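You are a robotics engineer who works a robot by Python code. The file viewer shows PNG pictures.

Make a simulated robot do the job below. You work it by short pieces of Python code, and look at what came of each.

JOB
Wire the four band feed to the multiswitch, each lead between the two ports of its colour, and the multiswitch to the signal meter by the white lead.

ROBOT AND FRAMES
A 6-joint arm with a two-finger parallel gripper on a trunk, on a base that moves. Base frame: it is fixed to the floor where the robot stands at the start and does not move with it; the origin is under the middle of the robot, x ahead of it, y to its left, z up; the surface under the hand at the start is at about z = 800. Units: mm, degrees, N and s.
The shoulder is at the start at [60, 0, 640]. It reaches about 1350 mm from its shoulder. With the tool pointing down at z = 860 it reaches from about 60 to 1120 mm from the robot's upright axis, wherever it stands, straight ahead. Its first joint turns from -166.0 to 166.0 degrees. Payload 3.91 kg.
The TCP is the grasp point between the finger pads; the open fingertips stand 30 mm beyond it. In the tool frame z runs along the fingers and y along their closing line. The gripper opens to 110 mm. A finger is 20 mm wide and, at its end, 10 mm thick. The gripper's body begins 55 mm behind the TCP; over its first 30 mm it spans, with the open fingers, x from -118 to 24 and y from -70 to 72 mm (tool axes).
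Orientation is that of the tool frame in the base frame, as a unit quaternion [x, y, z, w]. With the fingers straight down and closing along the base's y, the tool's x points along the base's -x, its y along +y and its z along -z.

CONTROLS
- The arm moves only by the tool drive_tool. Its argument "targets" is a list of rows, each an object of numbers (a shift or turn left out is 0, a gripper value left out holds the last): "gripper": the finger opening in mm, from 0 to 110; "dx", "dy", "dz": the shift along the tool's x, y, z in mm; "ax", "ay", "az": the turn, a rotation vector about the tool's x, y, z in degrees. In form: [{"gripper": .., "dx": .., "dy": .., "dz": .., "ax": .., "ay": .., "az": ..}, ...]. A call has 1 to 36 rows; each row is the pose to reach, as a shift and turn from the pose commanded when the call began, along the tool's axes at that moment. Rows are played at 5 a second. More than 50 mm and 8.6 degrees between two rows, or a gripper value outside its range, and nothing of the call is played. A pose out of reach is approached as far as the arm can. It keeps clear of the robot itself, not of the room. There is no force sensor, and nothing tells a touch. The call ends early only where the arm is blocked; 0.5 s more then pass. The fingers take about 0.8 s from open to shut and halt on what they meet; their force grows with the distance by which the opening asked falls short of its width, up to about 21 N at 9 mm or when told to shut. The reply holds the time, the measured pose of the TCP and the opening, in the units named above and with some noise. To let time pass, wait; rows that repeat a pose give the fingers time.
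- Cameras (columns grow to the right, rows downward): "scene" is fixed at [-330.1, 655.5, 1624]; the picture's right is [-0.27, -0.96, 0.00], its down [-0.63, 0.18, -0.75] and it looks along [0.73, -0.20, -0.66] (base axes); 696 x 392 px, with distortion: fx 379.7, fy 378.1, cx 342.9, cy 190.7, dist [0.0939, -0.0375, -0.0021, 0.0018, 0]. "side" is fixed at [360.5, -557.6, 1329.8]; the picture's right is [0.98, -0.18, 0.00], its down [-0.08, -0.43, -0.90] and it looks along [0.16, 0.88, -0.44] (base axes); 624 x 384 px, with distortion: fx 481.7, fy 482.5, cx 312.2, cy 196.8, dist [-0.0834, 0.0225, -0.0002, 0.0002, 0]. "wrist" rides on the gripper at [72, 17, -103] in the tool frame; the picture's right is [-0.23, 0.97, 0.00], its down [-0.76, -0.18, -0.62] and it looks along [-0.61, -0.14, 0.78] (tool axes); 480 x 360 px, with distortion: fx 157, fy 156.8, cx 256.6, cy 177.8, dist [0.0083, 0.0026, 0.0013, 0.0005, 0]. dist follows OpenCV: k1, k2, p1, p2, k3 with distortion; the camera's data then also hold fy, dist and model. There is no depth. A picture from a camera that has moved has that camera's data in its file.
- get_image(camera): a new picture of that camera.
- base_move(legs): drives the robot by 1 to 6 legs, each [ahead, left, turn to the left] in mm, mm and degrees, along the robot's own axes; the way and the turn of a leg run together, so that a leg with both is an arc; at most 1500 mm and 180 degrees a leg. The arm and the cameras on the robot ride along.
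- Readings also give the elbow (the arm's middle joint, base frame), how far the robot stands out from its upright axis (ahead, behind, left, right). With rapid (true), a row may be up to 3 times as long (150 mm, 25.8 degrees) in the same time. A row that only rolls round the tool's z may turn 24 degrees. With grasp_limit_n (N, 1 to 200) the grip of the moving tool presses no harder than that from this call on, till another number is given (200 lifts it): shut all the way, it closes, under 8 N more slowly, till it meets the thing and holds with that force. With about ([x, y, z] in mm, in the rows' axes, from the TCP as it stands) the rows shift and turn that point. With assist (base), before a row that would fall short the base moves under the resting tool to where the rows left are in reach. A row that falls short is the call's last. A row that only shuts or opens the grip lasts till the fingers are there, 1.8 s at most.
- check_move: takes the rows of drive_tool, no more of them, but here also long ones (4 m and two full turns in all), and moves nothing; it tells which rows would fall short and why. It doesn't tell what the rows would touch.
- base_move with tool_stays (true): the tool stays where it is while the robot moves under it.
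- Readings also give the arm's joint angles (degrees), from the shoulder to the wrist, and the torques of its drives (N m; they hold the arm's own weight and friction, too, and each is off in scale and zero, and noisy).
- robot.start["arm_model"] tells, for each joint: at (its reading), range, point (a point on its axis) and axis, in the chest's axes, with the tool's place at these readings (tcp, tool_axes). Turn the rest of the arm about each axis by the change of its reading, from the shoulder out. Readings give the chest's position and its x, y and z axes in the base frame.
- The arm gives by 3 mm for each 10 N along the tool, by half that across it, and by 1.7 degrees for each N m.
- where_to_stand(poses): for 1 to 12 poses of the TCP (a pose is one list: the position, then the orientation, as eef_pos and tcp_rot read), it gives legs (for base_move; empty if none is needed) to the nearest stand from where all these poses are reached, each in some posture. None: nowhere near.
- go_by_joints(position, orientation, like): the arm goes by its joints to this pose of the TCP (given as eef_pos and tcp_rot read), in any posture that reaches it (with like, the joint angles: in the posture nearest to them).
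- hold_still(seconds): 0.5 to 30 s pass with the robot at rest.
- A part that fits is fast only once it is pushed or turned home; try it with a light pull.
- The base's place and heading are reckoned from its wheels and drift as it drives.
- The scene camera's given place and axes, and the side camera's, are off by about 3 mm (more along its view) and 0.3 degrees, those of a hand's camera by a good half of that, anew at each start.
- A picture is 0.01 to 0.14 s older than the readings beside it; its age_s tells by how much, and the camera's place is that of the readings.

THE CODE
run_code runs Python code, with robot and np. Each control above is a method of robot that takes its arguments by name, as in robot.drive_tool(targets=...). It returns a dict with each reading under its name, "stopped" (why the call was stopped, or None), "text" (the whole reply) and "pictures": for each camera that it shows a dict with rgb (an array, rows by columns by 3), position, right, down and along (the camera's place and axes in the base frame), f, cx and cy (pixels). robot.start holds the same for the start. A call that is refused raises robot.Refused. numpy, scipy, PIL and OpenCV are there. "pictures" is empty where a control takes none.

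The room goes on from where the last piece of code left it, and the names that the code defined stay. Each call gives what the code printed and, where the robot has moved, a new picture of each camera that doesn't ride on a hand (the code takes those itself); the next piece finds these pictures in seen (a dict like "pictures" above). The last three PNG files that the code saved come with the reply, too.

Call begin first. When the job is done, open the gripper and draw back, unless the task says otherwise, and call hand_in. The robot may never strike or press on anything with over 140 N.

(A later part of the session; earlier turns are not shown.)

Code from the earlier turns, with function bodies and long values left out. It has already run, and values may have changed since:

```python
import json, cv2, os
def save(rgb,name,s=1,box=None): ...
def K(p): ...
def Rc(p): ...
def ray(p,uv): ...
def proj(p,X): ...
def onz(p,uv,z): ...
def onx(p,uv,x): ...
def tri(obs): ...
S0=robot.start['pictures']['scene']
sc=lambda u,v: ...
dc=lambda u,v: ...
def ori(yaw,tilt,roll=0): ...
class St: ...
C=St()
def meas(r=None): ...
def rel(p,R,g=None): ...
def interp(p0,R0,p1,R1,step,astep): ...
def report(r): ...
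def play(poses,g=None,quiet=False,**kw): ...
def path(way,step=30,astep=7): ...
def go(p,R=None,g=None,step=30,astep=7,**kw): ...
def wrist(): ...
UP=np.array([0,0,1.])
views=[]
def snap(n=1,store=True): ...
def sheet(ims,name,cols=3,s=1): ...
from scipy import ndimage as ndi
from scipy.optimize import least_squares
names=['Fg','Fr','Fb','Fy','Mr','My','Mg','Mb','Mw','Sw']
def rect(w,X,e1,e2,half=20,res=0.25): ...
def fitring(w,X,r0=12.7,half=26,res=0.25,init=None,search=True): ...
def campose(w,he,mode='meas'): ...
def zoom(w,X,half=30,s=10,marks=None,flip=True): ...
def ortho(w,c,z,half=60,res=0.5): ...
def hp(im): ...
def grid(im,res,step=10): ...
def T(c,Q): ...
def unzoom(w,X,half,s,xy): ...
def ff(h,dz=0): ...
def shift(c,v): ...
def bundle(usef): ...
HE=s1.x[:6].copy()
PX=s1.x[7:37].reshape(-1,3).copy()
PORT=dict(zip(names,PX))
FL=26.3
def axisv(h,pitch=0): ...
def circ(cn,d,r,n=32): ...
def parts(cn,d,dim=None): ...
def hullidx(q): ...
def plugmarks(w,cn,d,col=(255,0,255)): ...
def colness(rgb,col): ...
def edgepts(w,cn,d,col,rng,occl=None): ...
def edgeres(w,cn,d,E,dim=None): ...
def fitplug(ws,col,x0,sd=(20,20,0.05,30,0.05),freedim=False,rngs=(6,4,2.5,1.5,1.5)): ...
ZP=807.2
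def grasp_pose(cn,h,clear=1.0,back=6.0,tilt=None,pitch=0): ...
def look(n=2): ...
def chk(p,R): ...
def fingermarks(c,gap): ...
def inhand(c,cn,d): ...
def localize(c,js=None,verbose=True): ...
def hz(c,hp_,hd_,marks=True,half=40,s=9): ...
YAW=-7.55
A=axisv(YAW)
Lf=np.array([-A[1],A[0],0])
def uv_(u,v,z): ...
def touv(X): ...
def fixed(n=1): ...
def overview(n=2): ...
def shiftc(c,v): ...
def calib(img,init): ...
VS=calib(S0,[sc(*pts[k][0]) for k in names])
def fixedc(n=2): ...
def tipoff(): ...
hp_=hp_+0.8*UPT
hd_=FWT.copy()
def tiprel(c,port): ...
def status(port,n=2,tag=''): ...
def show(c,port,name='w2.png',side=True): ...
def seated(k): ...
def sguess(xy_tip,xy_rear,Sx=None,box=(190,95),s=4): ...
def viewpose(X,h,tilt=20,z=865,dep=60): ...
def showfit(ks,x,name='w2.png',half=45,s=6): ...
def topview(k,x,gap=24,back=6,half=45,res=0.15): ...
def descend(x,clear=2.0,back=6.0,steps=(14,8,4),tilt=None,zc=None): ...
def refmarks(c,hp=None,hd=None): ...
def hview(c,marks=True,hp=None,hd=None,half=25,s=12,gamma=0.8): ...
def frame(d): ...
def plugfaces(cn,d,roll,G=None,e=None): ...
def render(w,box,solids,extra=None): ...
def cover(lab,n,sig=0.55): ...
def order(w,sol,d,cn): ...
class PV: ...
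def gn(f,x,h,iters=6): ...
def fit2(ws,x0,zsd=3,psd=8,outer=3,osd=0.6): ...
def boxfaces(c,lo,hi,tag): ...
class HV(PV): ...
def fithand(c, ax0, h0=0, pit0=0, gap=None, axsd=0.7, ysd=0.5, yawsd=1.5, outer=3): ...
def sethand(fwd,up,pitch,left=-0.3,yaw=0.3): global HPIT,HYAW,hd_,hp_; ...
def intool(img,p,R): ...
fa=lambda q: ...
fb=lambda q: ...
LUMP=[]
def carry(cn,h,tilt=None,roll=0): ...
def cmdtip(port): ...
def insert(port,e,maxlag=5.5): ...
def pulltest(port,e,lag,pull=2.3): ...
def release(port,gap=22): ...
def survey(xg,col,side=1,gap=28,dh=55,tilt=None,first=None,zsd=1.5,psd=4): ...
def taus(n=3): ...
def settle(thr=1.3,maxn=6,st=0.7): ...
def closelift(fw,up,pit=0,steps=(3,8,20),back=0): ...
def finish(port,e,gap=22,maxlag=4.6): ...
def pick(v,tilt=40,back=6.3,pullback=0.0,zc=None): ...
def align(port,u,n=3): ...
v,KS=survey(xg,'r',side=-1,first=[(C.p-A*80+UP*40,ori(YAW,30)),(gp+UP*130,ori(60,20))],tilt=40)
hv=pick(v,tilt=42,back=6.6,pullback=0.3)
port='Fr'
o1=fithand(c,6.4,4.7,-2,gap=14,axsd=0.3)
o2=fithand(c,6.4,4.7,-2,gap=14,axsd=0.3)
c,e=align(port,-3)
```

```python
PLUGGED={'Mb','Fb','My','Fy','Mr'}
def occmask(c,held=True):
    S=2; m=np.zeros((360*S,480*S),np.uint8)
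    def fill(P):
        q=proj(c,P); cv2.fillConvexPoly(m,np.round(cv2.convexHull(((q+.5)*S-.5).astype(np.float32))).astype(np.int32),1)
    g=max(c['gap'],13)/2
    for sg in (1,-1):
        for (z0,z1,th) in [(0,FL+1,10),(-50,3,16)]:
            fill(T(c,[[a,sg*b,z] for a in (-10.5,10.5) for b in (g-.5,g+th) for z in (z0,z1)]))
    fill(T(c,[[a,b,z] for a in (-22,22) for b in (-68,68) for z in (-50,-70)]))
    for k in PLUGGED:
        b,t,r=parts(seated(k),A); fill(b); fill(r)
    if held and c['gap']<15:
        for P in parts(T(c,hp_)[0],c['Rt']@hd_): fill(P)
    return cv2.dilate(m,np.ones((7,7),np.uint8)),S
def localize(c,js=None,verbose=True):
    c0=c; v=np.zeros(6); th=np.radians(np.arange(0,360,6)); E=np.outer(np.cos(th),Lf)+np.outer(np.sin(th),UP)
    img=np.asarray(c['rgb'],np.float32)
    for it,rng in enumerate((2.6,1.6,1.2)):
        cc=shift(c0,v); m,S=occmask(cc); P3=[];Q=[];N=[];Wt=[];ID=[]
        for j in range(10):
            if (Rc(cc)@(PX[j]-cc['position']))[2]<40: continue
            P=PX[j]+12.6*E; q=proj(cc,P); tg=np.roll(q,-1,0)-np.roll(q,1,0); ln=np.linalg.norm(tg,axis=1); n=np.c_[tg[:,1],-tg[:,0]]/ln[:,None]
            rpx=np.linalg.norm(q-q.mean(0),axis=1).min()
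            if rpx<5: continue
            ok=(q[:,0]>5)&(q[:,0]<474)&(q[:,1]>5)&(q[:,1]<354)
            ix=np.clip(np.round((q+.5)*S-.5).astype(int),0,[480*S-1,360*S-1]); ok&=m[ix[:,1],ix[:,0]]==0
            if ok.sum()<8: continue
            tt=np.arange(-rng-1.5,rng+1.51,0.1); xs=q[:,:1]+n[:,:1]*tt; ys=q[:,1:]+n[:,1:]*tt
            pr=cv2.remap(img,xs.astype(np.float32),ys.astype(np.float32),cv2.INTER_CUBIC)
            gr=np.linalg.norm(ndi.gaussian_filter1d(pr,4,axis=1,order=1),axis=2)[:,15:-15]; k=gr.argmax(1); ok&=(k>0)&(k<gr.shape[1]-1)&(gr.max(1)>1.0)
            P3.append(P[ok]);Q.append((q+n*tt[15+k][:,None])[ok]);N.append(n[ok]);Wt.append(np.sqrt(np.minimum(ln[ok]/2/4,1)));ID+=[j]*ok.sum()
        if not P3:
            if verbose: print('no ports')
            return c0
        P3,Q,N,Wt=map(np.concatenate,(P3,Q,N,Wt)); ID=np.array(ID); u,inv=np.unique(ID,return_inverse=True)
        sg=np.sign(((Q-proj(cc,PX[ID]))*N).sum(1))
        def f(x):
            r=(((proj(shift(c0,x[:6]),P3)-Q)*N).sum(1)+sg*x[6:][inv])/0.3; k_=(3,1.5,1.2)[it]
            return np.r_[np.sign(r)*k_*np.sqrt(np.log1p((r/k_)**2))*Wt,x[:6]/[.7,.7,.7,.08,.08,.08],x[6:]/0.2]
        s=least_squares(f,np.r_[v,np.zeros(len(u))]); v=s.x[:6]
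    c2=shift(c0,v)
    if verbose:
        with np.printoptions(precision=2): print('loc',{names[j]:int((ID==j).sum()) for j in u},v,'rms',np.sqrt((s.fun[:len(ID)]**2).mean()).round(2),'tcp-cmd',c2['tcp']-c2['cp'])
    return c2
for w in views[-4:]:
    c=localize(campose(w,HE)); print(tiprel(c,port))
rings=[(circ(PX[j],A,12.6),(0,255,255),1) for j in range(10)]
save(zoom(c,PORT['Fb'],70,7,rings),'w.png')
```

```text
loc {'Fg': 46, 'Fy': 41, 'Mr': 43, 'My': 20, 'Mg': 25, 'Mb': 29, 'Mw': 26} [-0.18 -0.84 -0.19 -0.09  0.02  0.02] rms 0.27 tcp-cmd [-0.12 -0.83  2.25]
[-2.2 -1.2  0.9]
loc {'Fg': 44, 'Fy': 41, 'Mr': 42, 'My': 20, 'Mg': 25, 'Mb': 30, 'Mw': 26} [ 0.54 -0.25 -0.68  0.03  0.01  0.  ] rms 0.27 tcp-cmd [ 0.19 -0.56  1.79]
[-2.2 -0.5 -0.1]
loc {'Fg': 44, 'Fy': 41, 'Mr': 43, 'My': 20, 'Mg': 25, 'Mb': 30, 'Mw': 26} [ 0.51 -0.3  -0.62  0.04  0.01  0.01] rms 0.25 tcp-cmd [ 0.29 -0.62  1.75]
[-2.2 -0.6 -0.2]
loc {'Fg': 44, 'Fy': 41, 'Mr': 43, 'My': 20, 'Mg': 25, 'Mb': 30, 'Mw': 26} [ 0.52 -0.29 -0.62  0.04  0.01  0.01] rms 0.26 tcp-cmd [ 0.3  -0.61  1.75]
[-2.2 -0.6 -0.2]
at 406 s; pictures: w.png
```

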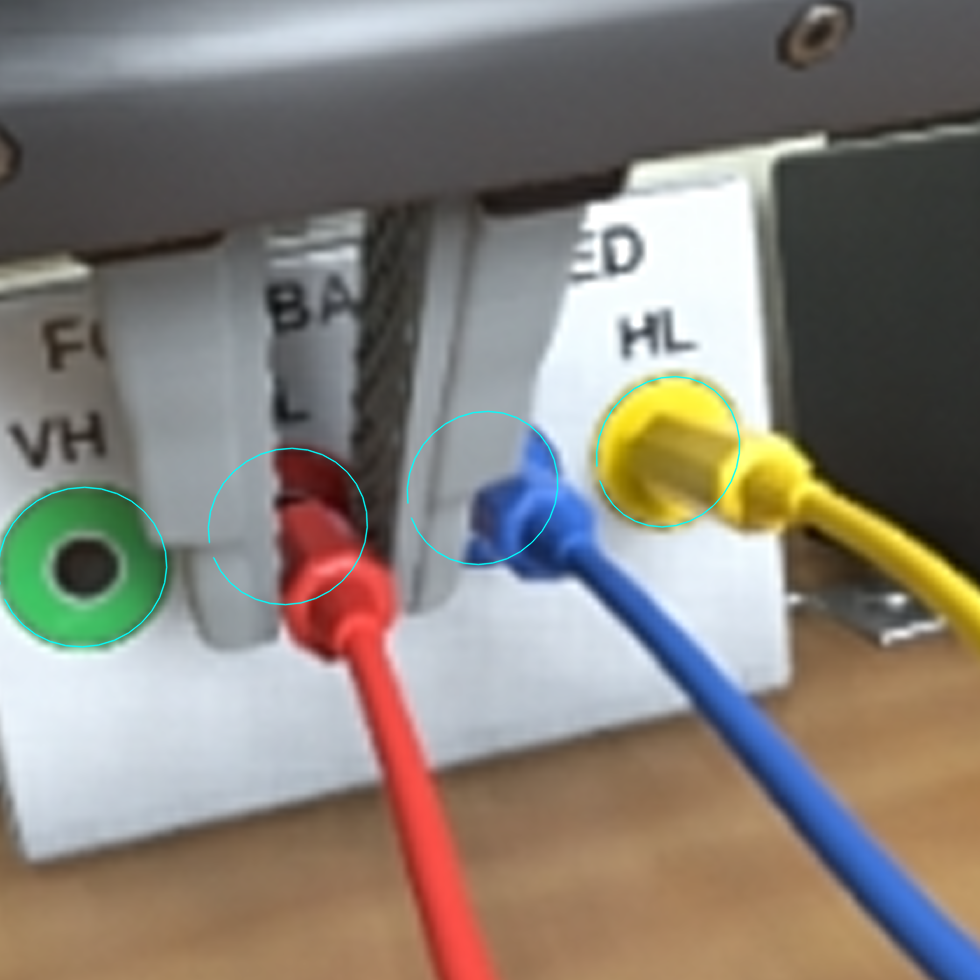

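```python
go(C.p+uv_(-0.5,0.55,0.1),None,quiet=True); c,e=status(port)
ok=finish(port,e,gap=21)
if ok: PLUGGED.add(port)
```

```text
tip [-2.63 -0.45  0.17] cmd [-3.18  0.55 -1.99] yaw/pitch [0.01 0.21] gap 12.8 tau [  3.15 -45.69 -11.69  -0.46]
 tip [-0.13 -0.67  0.51] cmd [-0.18  0.55 -1.99] yaw/pitch [0.04 0.17] gap 12.8 tau [  2.88 -45.49 -11.77  -0.42]
 tip [ 2.35 -0.32 -0.06] cmd [ 2.82  0.55 -1.99] yaw/pitch [ 0.02 -0.22] gap 12.8 tau [  4.75 -46.77 -12.96  -0.71]
 tip [ 4.05 -0.32 -0.04] cmd [ 5.82  0.55 -1.99] yaw/pitch [ 0.03 -0.37] gap 12.8 tau [  6.31 -46.81 -14.15  -0.85]
 tip [ 5.62 -0.26 -0.09] cmd [ 8.82  0.55 -1.99] yaw/pitch [ 0.01 -0.51] gap 12.8 tau [  7.94 -44.48 -14.39  -1.07]
 tip [ 9.11 -0.24 -0.04] cmd [10.82  0.55 -1.99] yaw/pitch [-0.02 -0.3 ] gap 12.8 tau [  6.56 -45.1  -13.92  -0.88]
 tip [ 9.48 -0.23 -0.1 ] cmd [12.82  0.55 -1.99] yaw/pitch [-0.04 -0.59] gap 12.8 tau [  7.64 -46.36 -16.04  -1.33]
 tip [ 9.52 -0.14 -0.09] cmd [14.82  0.55 -1.99] yaw/pitch [-0.01 -0.8 ] gap 12.8 tau [  9.81 -45.79 -17.25  -1.7 ]
depth 9.52 lag 5.85
neutral tip [ 9.62 -0.14  0.01] cmd [ 8.97  0.55 -1.99] yaw/pitch [0.09 0.03] gap 12.8 tau [  3.83 -48.87 -11.85  -0.11]
pull    tip [ 9.5  -0.15  0.04] cmd [ 6.67  0.55 -1.99] yaw/pitch [-0.03  0.35] gap 12.8 tau [ -0.14 -49.05 -10.52  -0.06]
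press   tip [ 9.69 -0.17 -0.09] cmd [11.97  0.55 -1.99] yaw/pitch [-0.11 -0.27] gap 12.8 tau [  5.73 -44.68 -13.3   -0.99]
rest    tip [ 9.62 -0.14 -0.09] cmd [ 9.47  0.55 -1.99] yaw/pitch [-0.07 -0.09] gap 12.8 tau [  3.74 -45.5  -12.09  -0.63]
moved under pull 0.12
loc {'Fg': 57, 'Fr': 43, 'Fb': 24, 'Fy': 40, 'Mr': 41, 'My': 22, 'Mg': 33, 'Mb': 42, 'Mw': 36, 'Sw': 24} [ 0.03 -1.74 -0.1  -0.04 -0.   -0.  ] rms 0.24 tcp-cmd [-0.72 -0.85  1.36]
at 422 s; pictures: scene, side, w2.png, s.png
```

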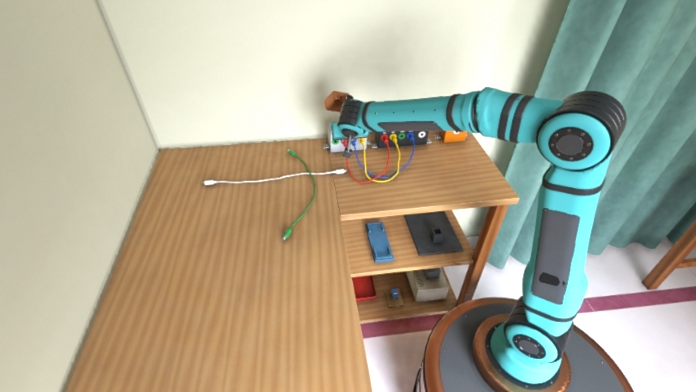

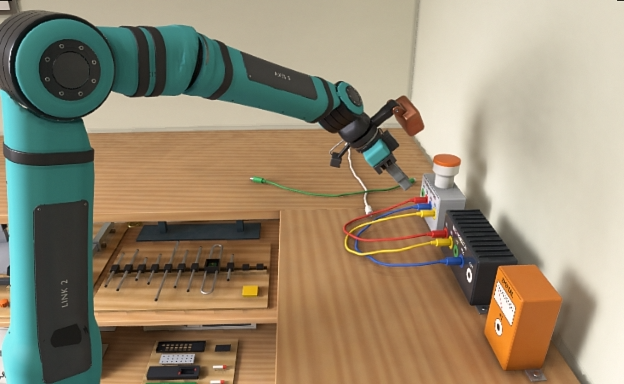

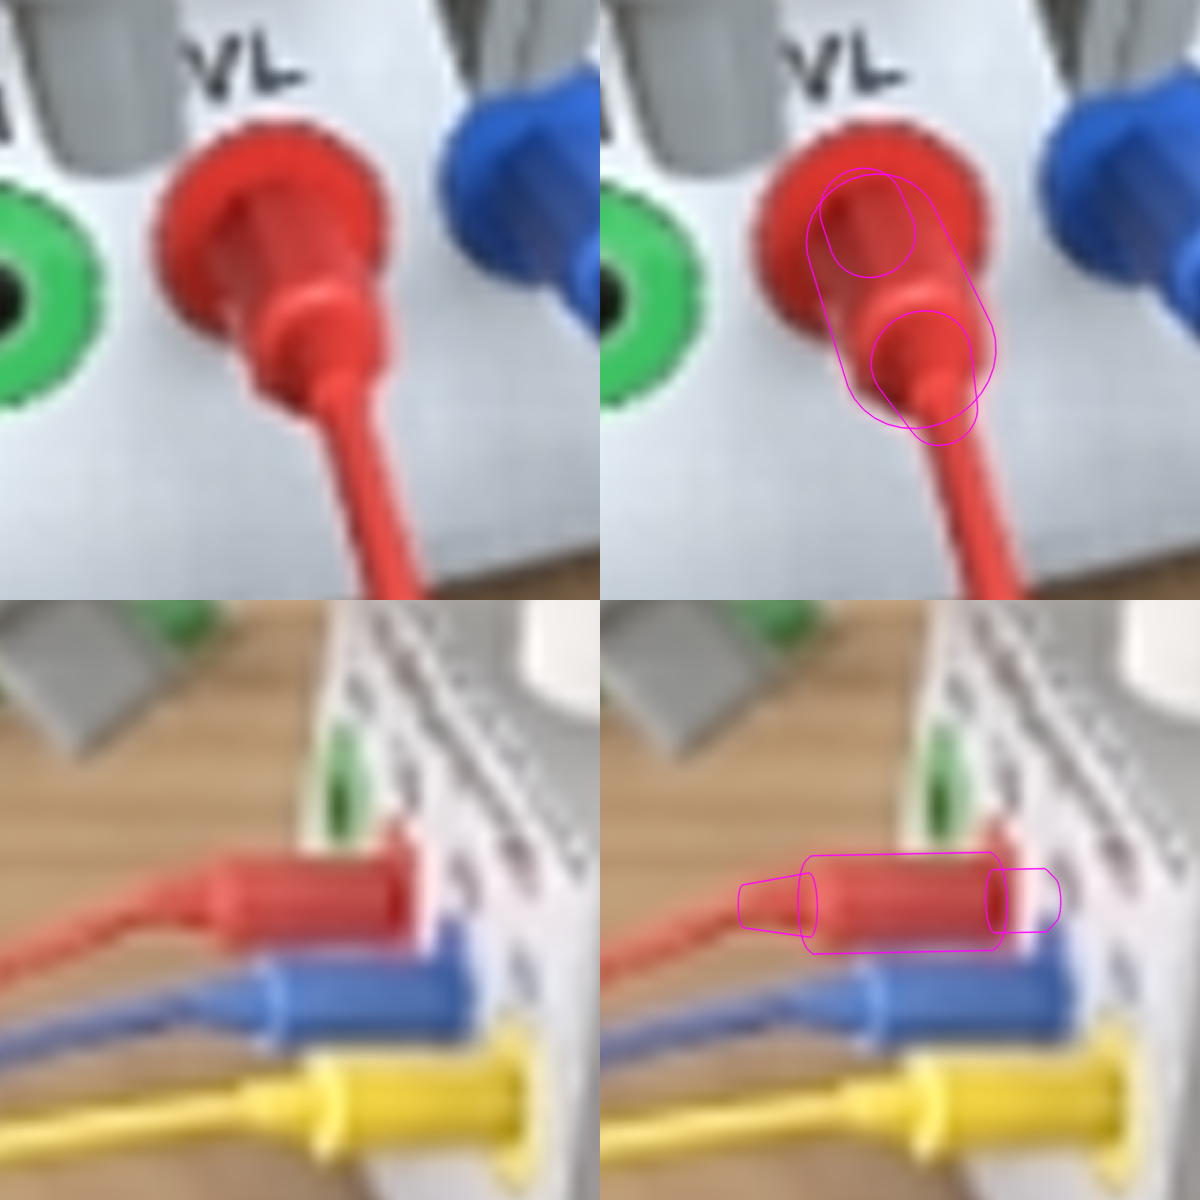

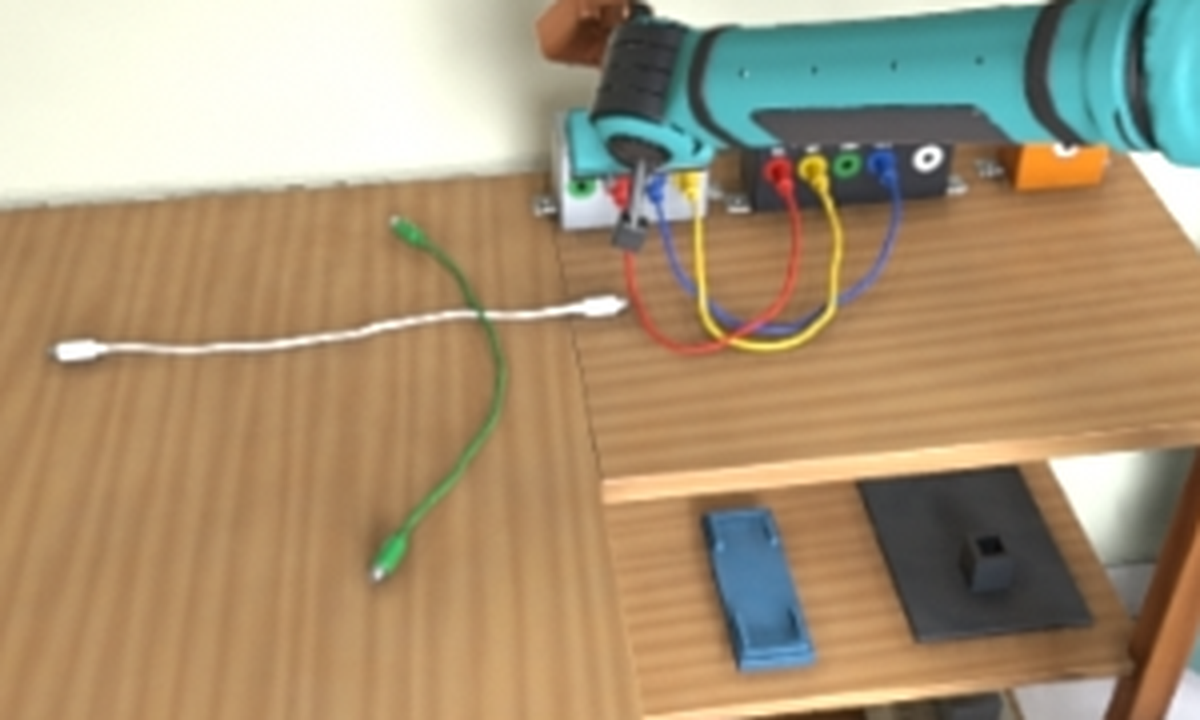

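```python
HAND=np.array([[a,b,z] for a in (-122,-70) for b in (-30,75) for z in (-42,-95,-150)]+[[a,b,z] for a in (-45,25) for b in (-72,72) for z in (-50,-130)]+[[a,b,30] for a in (-10,10) for b in (-25,25)]+[[72+a,17+b,-103+z] for a in (-18,18) for b in (-18,18) for z in (-18,18)],float)
def reachu(p,R): Q=p+HAND@R.T; return round((Q@A).max(),0),round(Q[:,2].min(),0)
xg=sguess((392,217),(424,243)); print(xg,touv(xg[:3]))
Ss=shiftc(S0,VS)
print('wall',[touv(onz(Ss,sc(*q),800.2)) for q in [(300,245),(420,240),(560,232)]])
for nm,ps in dict(v1=viewpose(xg,xg[3]+50,25,880,48),v2=viewpose(xg,xg[3],30,870,42),v0=viewpose(xg,xg[3]-45,30,870,32),g=grasp_pose(xg[:3],xg[3],clear=3)).items(): print(nm,touv(ps[0]),reachu(*ps))
```

```text
[824.8 533.  807.2  23.8   0. ] [747.6 636.7 807.2]
wall [array([847.7, 772.3, 800.2]), array([841.4, 658.7, 800.2]), array([837.1, 523.7, 800.2])]
v1 [763.6 621.5 880. ] (np.float64(838.0), np.float64(849.0))
v2 [744.9 613.9 870. ] (np.float64(833.0), np.float64(839.0))
v0 [674.3 636.  870. ] (np.float64(774.0), np.float64(839.0))
g [734.6 628.8 829.8] (np.float64(807.0), np.float64(800.0))
at 422 s; pictures: none, as the robot has not moved
```

```python
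def survey2(xg,col,vs,first,gap=28,tilt=40,umax=815):
    for a in vs: assert reachu(*a)[0]<umax,reachu(*a)
    P=path(first+[(vs[0][0]+UP*40,vs[0][1]),vs[0]]); assert max(reachu(*a)[0] for a in P[3:])<umax
    play(P,g=gap); ks=[look(2)]
    for a in vs[1:]: go(*a,quiet=True); ks.append(look(2))
    x=fitplug(ks,col,xg[:5],sd=(20,20,1,30,3),rngs=(12,8,5,2.5,1.5))
    gp,gR=grasp_pose(np.array([x[0],x[1],ZP]),x[3],clear=3,tilt=tilt); print(reachu(gp,gR)); assert reachu(gp,gR)[0]<umax+5
    go(gp+UP*28,gR); ks.append(look(2))
    v,ims=fit2(ks,x[:5],zsd=1.5,psd=4)
    sheet(ims,'w2.png',len(ks)); sheet([k['rgb'][::-1,::-1] for k in ks[:2]],'w.png',2,1.5)
    return v,ks
vs=[viewpose(xg,xg[3]-35,32,872,34),viewpose(xg,xg[3]+45,35,875,42)]
print([reachu(*a) for a in vs])
v,KS=survey2(xg,'g',vs,[(C.p-A*50+UP*40,ori(YAW,35))])
```

```text
[(np.float64(780.0), np.float64(841.0)), (np.float64(836.0), np.float64(845.0))]
Traceback (most recent call last):
  File "code66", line 14, in <module>
    v,KS=survey2(xg,'g',vs,[(C.p-A*50+UP*40,ori(YAW,35))])
         ~~~~~~~^^^^^^^^^^^^^^^^^^^^^^^^^^^^^^^^^^^^^^^^^^
  File "code66", line 2, in survey2
    for a in vs: assert reachu(*a)[0]<umax,reachu(*a)
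                        ^^^^^^^^^^^^^^^^^^
AssertionError: (np.float64(836.0), np.float64(845.0))
at 422 s; pictures: none, as the robot has not moved
```

```python
vs=[viewpose(xg,xg[3]-40,30,865,38),viewpose(xg,xg[3]+5,40,880,38)]
print([reachu(*a) for a in vs])
v,KS=survey2(xg,'g',vs,[(C.p-A*50+UP*40,ori(YAW,35))])
```

```text
[(np.float64(813.0), np.float64(834.0)), (np.float64(820.0), np.float64(851.0))]
Traceback (most recent call last):
  File "code67", line 3, in <module>
    v,KS=survey2(xg,'g',vs,[(C.p-A*50+UP*40,ori(YAW,35))])
         ~~~~~~~^^^^^^^^^^^^^^^^^^^^^^^^^^^^^^^^^^^^^^^^^^
  File "code66", line 2, in survey2
    for a in vs: assert reachu(*a)[0]<umax,reachu(*a)
                        ^^^^^^^^^^^^^^^^^^
AssertionError: (np.float64(820.0), np.float64(851.0))
at 422 s; pictures: none, as the robot has not moved
```

```python
vs=[viewpose(xg,xg[3]-40,30,865,35),viewpose(xg,xg[3]+5,40,880,34)]
print([reachu(*a) for a in vs])
v,KS=survey2(xg,'g',vs,[(C.p-A*50+UP*40,ori(YAW,35))])
```

```text
[(np.float64(796.0), np.float64(834.0)), (np.float64(802.0), np.float64(851.0))]
t 424.6 pos [778.1 526.2 869.6] err [ 0.5 -1.7  4.6] rerr [-0.2 -0.1 -0.1] gap 27.7 q [-42.   24.6   0.   81.6 -29.5  60.3  70.2]  
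plug [817.96 532.16 807.68  28.23  -5.38  28.2    7.35] n [60, 50] rms 0.41
(np.float64(800.0), np.float64(800.0))
t 428.4 pos [804.4 525.  860.8] err [-0.1  0.1  3. ] rerr [-0.1 -0.2 -0.3] gap 27.7 q [-36.5  20.4   0.   91.1 -11.6  29.   16.5]  
fit2 [817.99 532.27 808.22  29.59  -0.76   4.  ] sd [0.48 0.38 0.42 0.35 0.37 1.4 ] offs [ 0.17  0.51 -0.01 -0.19 -0.09 -0.07  0.02 -0.42  0.17] cost 140.0
at 429 s; pictures: scene, side, w2.png, w.png
```

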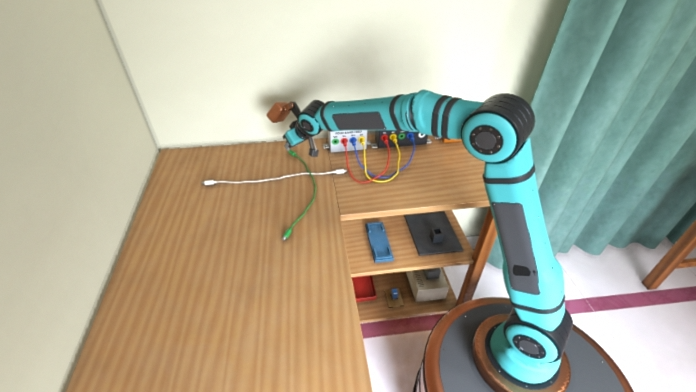

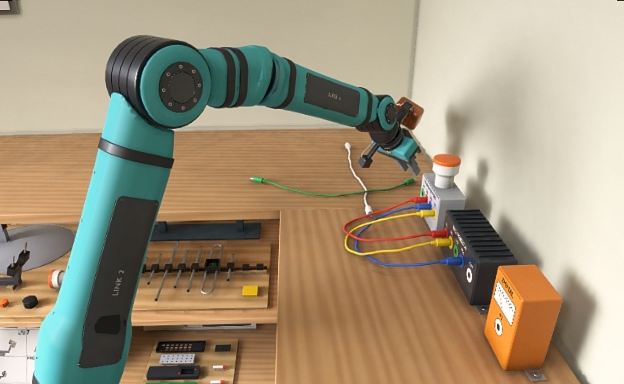

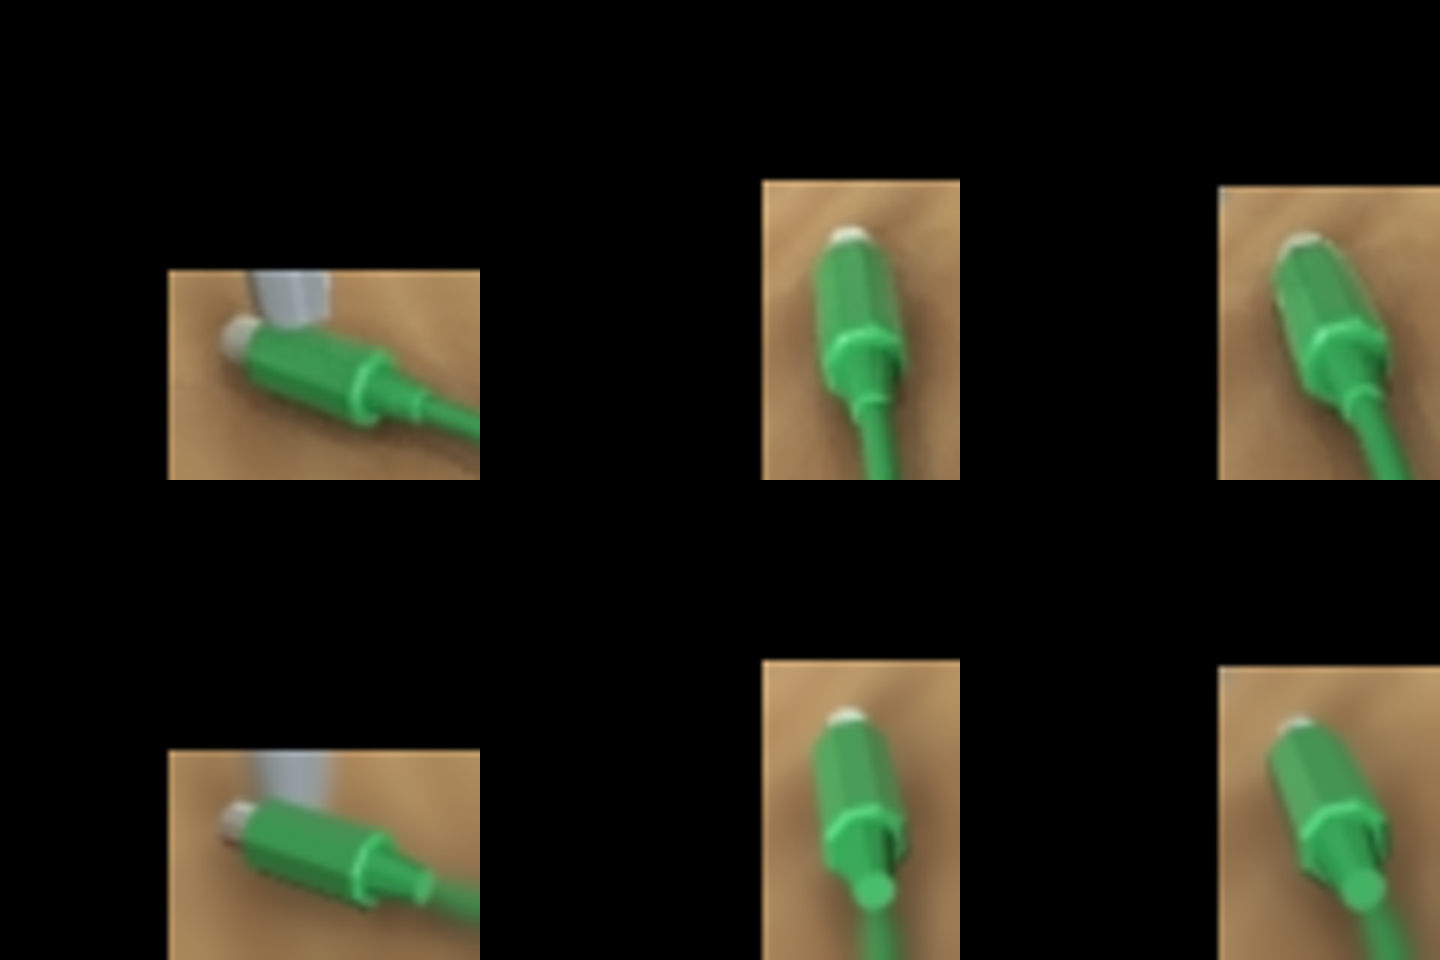

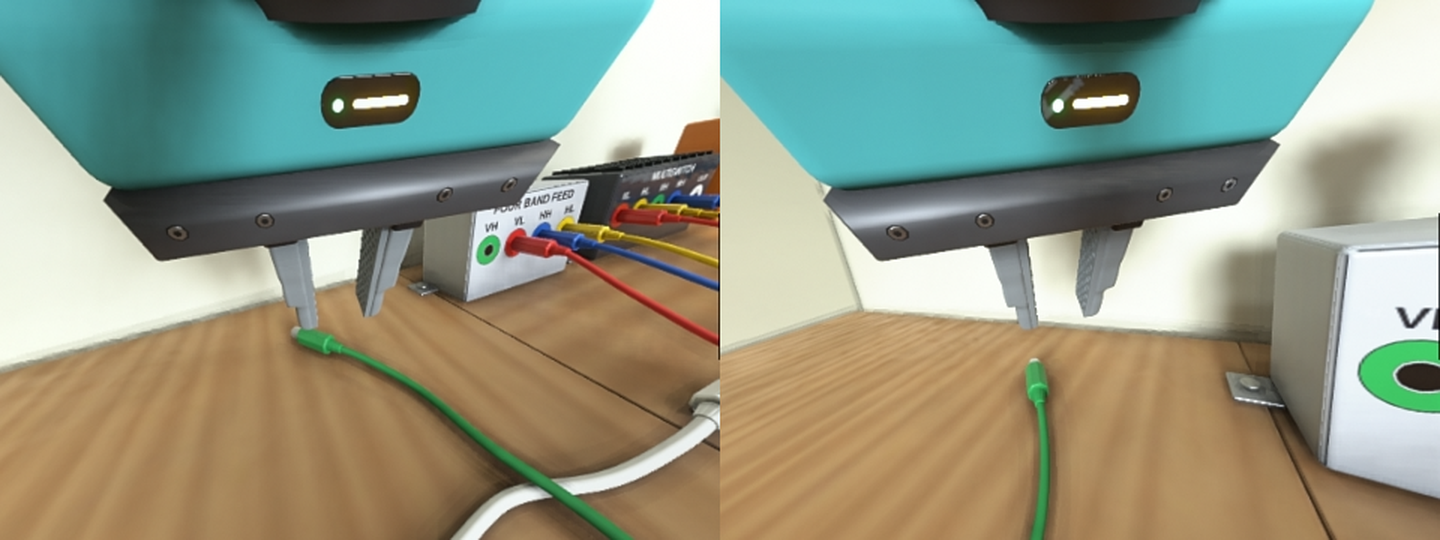

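```python
v[3]=29.0
hv=pick(v,tilt=40,back=6.6,pullback=0.3,zc=807.8); print(hv)
```

```text
12 cam [ 0.9 -0.6  1.5] tcp [ 0.  -0.4  1.5] tau [  2.4 -60.5 -12.3  -0.9]
5 cam [ 0.7 -0.6  2.3] tcp [0.3 0.4 2.5] tau [  3.  -61.3 -12.   -1. ]
0 cam [ 0.4 -0.1  1.4] tcp [ 0.6 -0.8  2.7] tau [  3.1 -61.3 -12.   -1. ]
corner [812.3 529.  804.9] inhand [ 3.1  0.1 28.4]
  down 0 [0.2 0.1]
  down 1 [0.2 0.1]
  down 2 [0.3 0. ]
  down 3 [0.7 0.6]
  down 4 [2.9 1.8]
hand fwd,left,up,yaw,pitch,roll [ 7.12 -0.23  4.99 -0.36  0.68 -1.29] sd [0.29 0.2  0.26 0.75 0.84 2.9 ] tip up 5.26 cost 31.0
touch True fwd 7.13
t 443.2 pos [802.9 524.2 829.4] err [-0.8 -0.6  3.4] rerr [ 0.  -0.1  0.1] gap 12.6 q [-36.3  21.1   0.   93.5 -11.1  25.7  15.6]  
hand fwd,left,up,yaw,pitch,roll [ 7.13 -0.24  5.45  0.24 -1.21  1.52] sd [0.29 0.22 0.27 0.8  0.87 2.21] tip up 4.96 cost 43.0
gap 12.6
hand fwd,left,up,yaw,pitch,roll [ 7.15 -0.11  5.38  0.23 -1.38  2.18] sd [0.29 0.21 0.27 0.78 0.87 2.44] tip up 4.82 cost 38.0
gap 12.6
hand fwd,left,up,yaw,pitch,roll [ 7.11 -0.08  5.77  0.76 -0.45  0.87] sd [0.29 0.2  0.2  0.74 0.64 2.3 ] tip up 5.59 cost 48.0
gap 12.6
hand fwd,left,up,yaw,pitch,roll [ 7.16  0.1   5.89  0.68 -0.27  2.29] sd [0.29 0.14 0.16 0.54 0.49 1.93] tip up 5.78 cost 41.0
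[ 7.1 -0.   5.7  0.6 -0.7  1.8]
at 449 s; pictures: scene, side, w2.png
```

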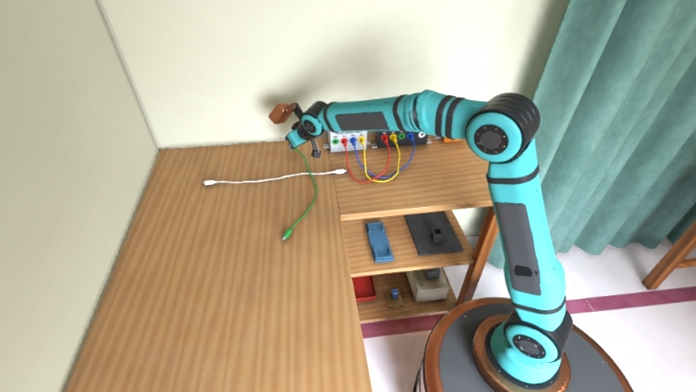

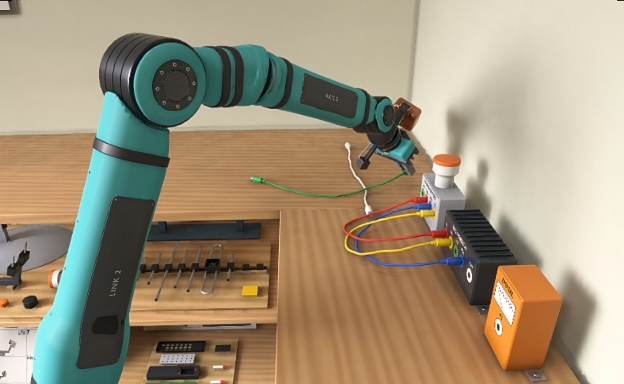

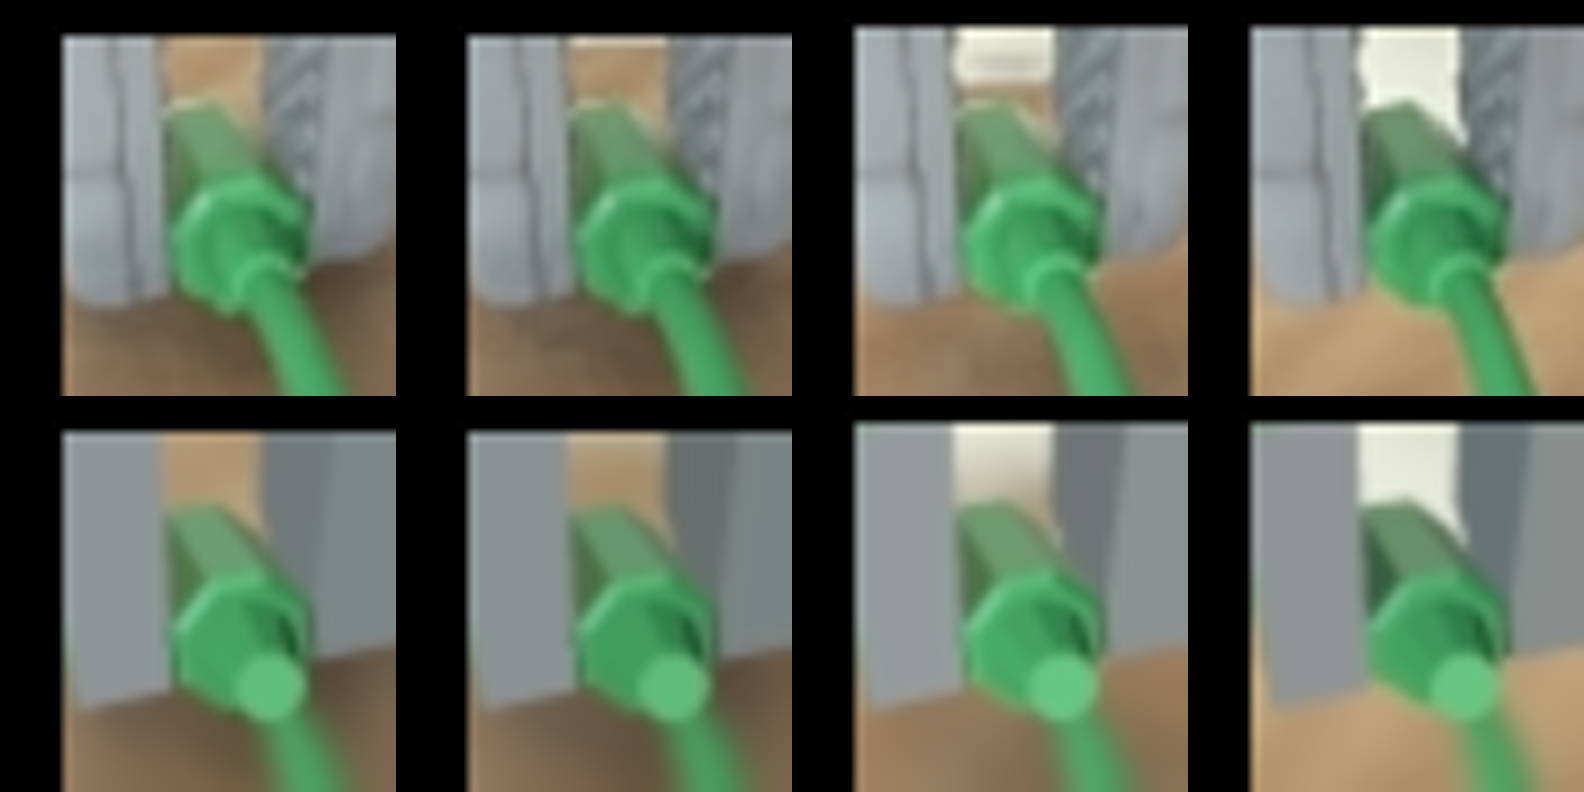

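```python
sethand(7.3,5.9,-0.3,left=-0.45,yaw=0)
port='Mg'
play(path([carry(uv_(715,620,900),YAW+30),carry(uv_(685,590,1010),YAW+10),carry(uv_(680,550,1090),YAW),carry(uv_(685,520,1130),YAW)],step=14))
c=look(4); o=fithand(c,7.1,5.7,0,gap=14,axsd=0.3); o2=fithand(c,8,5.5,0,gap=14,axsd=4); sheet(o[3]+o2[3],'w2.png',4); 
o3=fithand(campose([w for w in views if w['cp'][2]>1150 and abs(w['gap']-12.6)<0.2][0],HE),6,4.5,0,gap=14,axsd=4)
prev=c
F=overview()
```

```text
t 454.8 pos [ 730.5  428.9 1151.1] err [-0.4  1.3  1.8] rerr [-0.1 -0.3  0.1] gap 12.6 q [-39.7  10.5   0.   74.2 -30.9  68.2  51.9]  
hand fwd,left,up,yaw,pitch,roll [ 7.12  0.11  5.72  0.42 -0.04  1.  ] sd [0.28 0.12 0.15 0.48 0.44 1.52] tip up 5.7 cost 59.0
hand fwd,left,up,yaw,pitch,roll [7.66 0.03 5.52 0.32 0.09 1.15] sd [0.77 0.19 0.31 0.53 0.47 1.58] tip up 5.55 cost 59.0
hand fwd,left,up,yaw,pitch,roll [ 5.43 -0.29  4.48 -0.29  0.18  0.74] sd [0.81 0.13 0.29 0.49 0.48 1.47] tip up 4.55 cost 72.0
at 455 s; pictures: scene, side, w2.png, s.png
```

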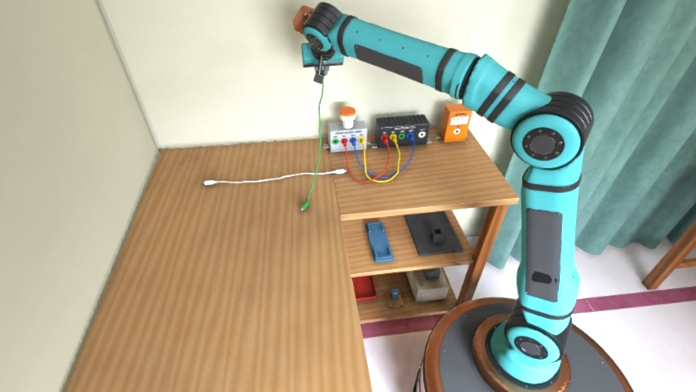

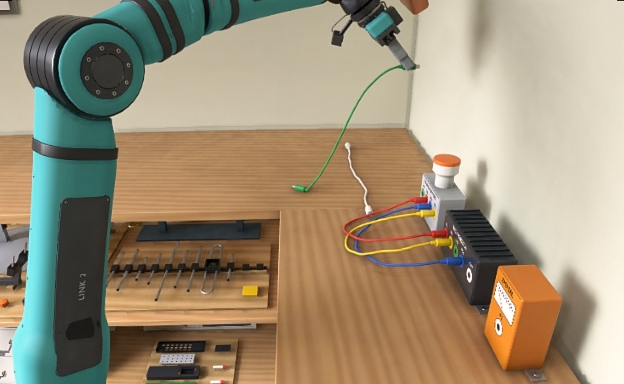

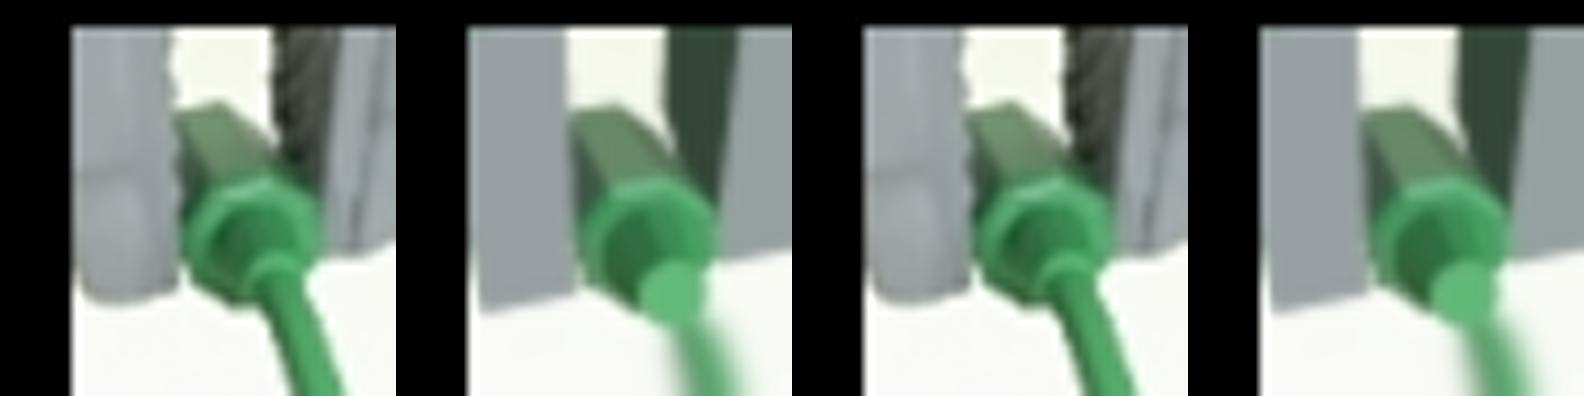

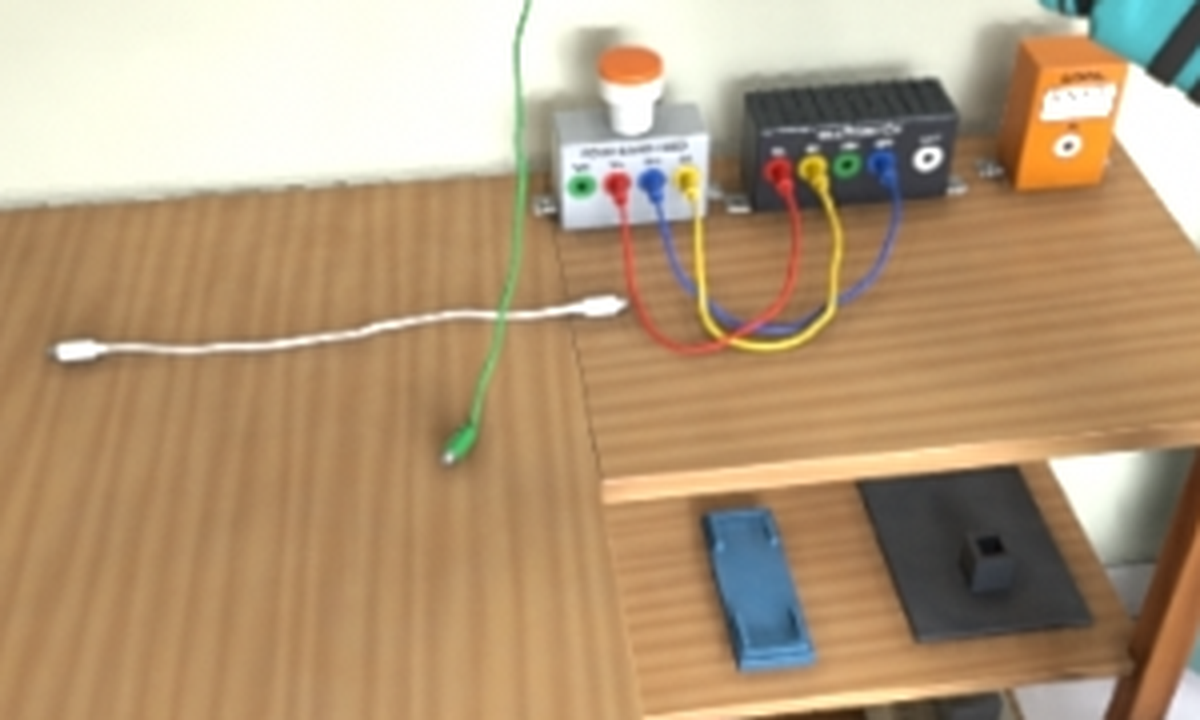

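```python
sethand(7.5,6.0,0.0,left=-0.3,yaw=0.1)
play(path([carry(uv_(620,430,1100),YAW),carry(uv_(585,330,1045),YAW),carry(uv_(600,245,970),YAW),carry(PORT[port]-A*(tipoff()+50)+UP*45,YAW)],step=12))
c=localize(look(2)); save(c['rgb'][::-1,::-1],'w.png',2); F=overview()
```

```text
t 464.1 pos [666.4 143.8 914.8] err [-0.6 -0.3  1.7] rerr [-0.   0.   0.3] gap 12.6 q [-18.8  -6.9   0.  118.6 -29.8  35.   45.8]  
loc {'Fg': 38, 'Fr': 24, 'Fb': 28, 'Fy': 41, 'Mr': 40, 'My': 42, 'Mg': 23, 'Mb': 7, 'Mw': 60, 'Sw': 60} [-0.03  0.29  0.03 -0.06 -0.    0.09] rms 0.23 tcp-cmd [-0.16 -0.03  1.76]
at 465 s; pictures: scene, side, w.png, s.png
```

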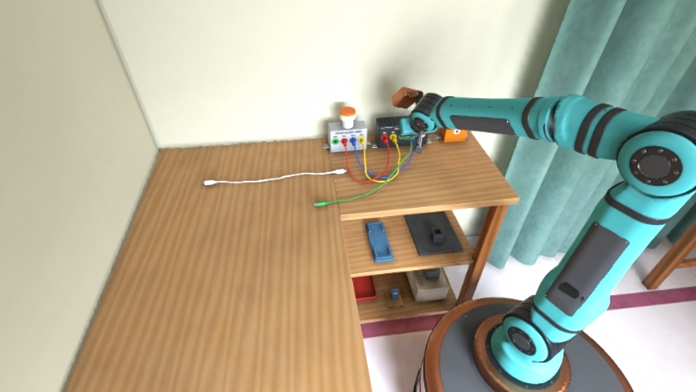

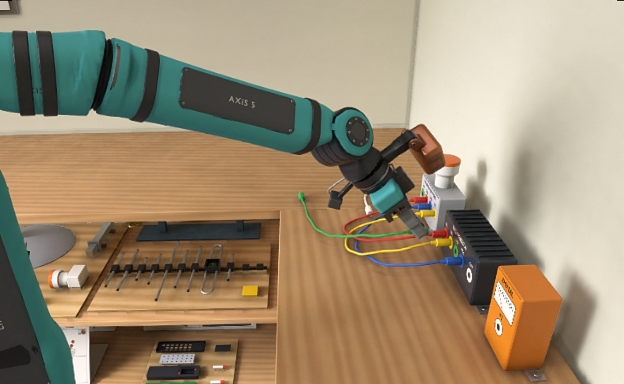

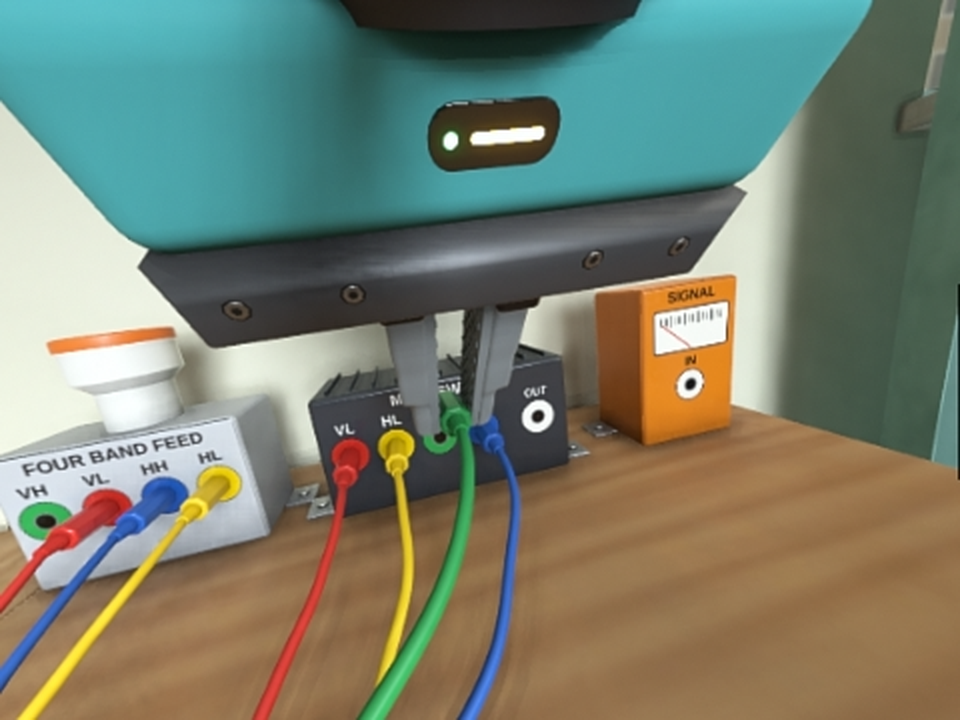

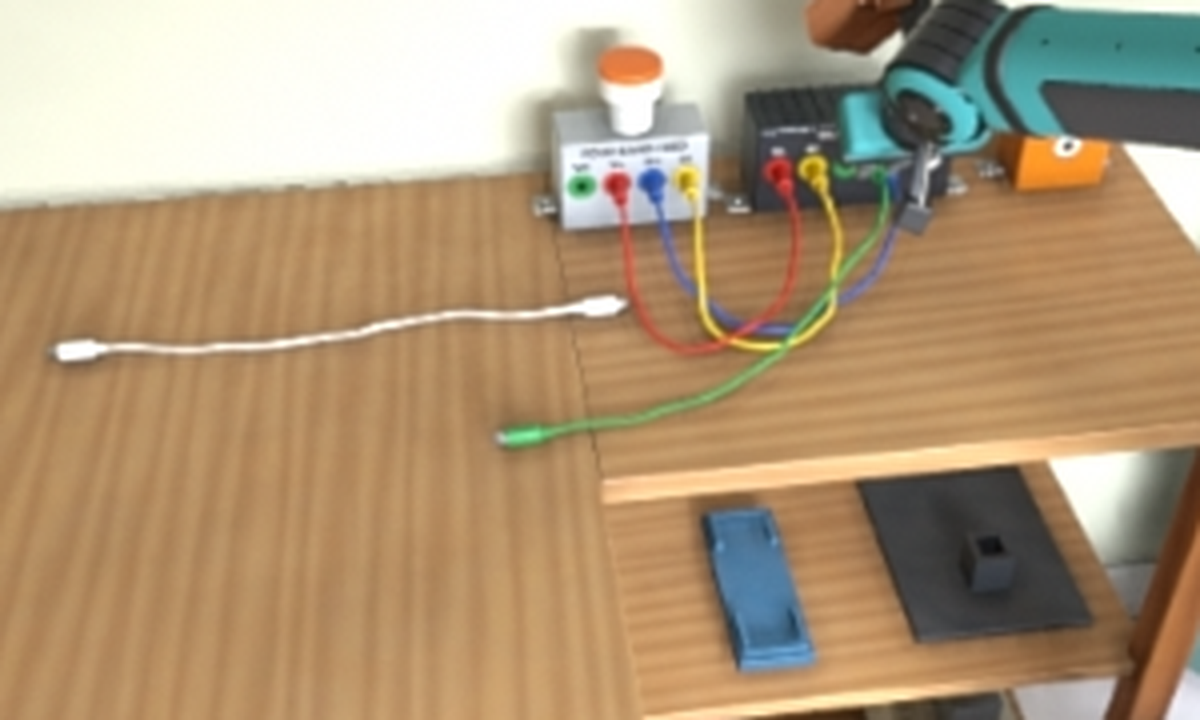

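```python
play(path([carry(PORT[port]-A*(tipoff()+16)+UP*25,YAW),carry(PORT[port]-A*(tipoff()+11),YAW)],step=8))
c,e=align(port,-3)
sheet([hview(prev,True,hp_,hd_),hview(c,True,hp_,hd_)],'w.png',2); show(c,port); F=overview()
```

```text
t 466.8 pos [704.5 138.7 871.2] err [-1.1 -0.2  3.1] rerr [-0.1 -0.1  0.2] gap 12.6 q [-16.9  -2.1   0.  118.7 -32.3  29.9  47.9]  
 tip [-11.62  -1.17   0.75] cmd [-10.93  -0.5   -1.3 ] yaw/pitch [ 0.14 -0.05] gap 12.6 tau [  3.04 -30.53 -11.7   -0.69]
 tip [-2.49  0.06  0.28] cmd [-2.31  0.67 -2.05] yaw/pitch [ 0.08 -0.04] gap 12.6 tau [  3.21 -31.41 -11.78  -0.7 ]
 tip [-2.49  0.08  0.24] cmd [-2.57  0.64 -2.19] yaw/pitch [ 0.09 -0.04] gap 12.6 tau [  2.85 -31.33 -11.87  -0.73]
 tip [-2.49  0.07  0.24] cmd [-2.74  0.62 -2.28] yaw/pitch [ 0.08 -0.04] gap 12.6 tau [  3.06 -31.46 -11.96  -0.73]
at 470 s; pictures: scene, side, w.png, w2.png, s.png
```

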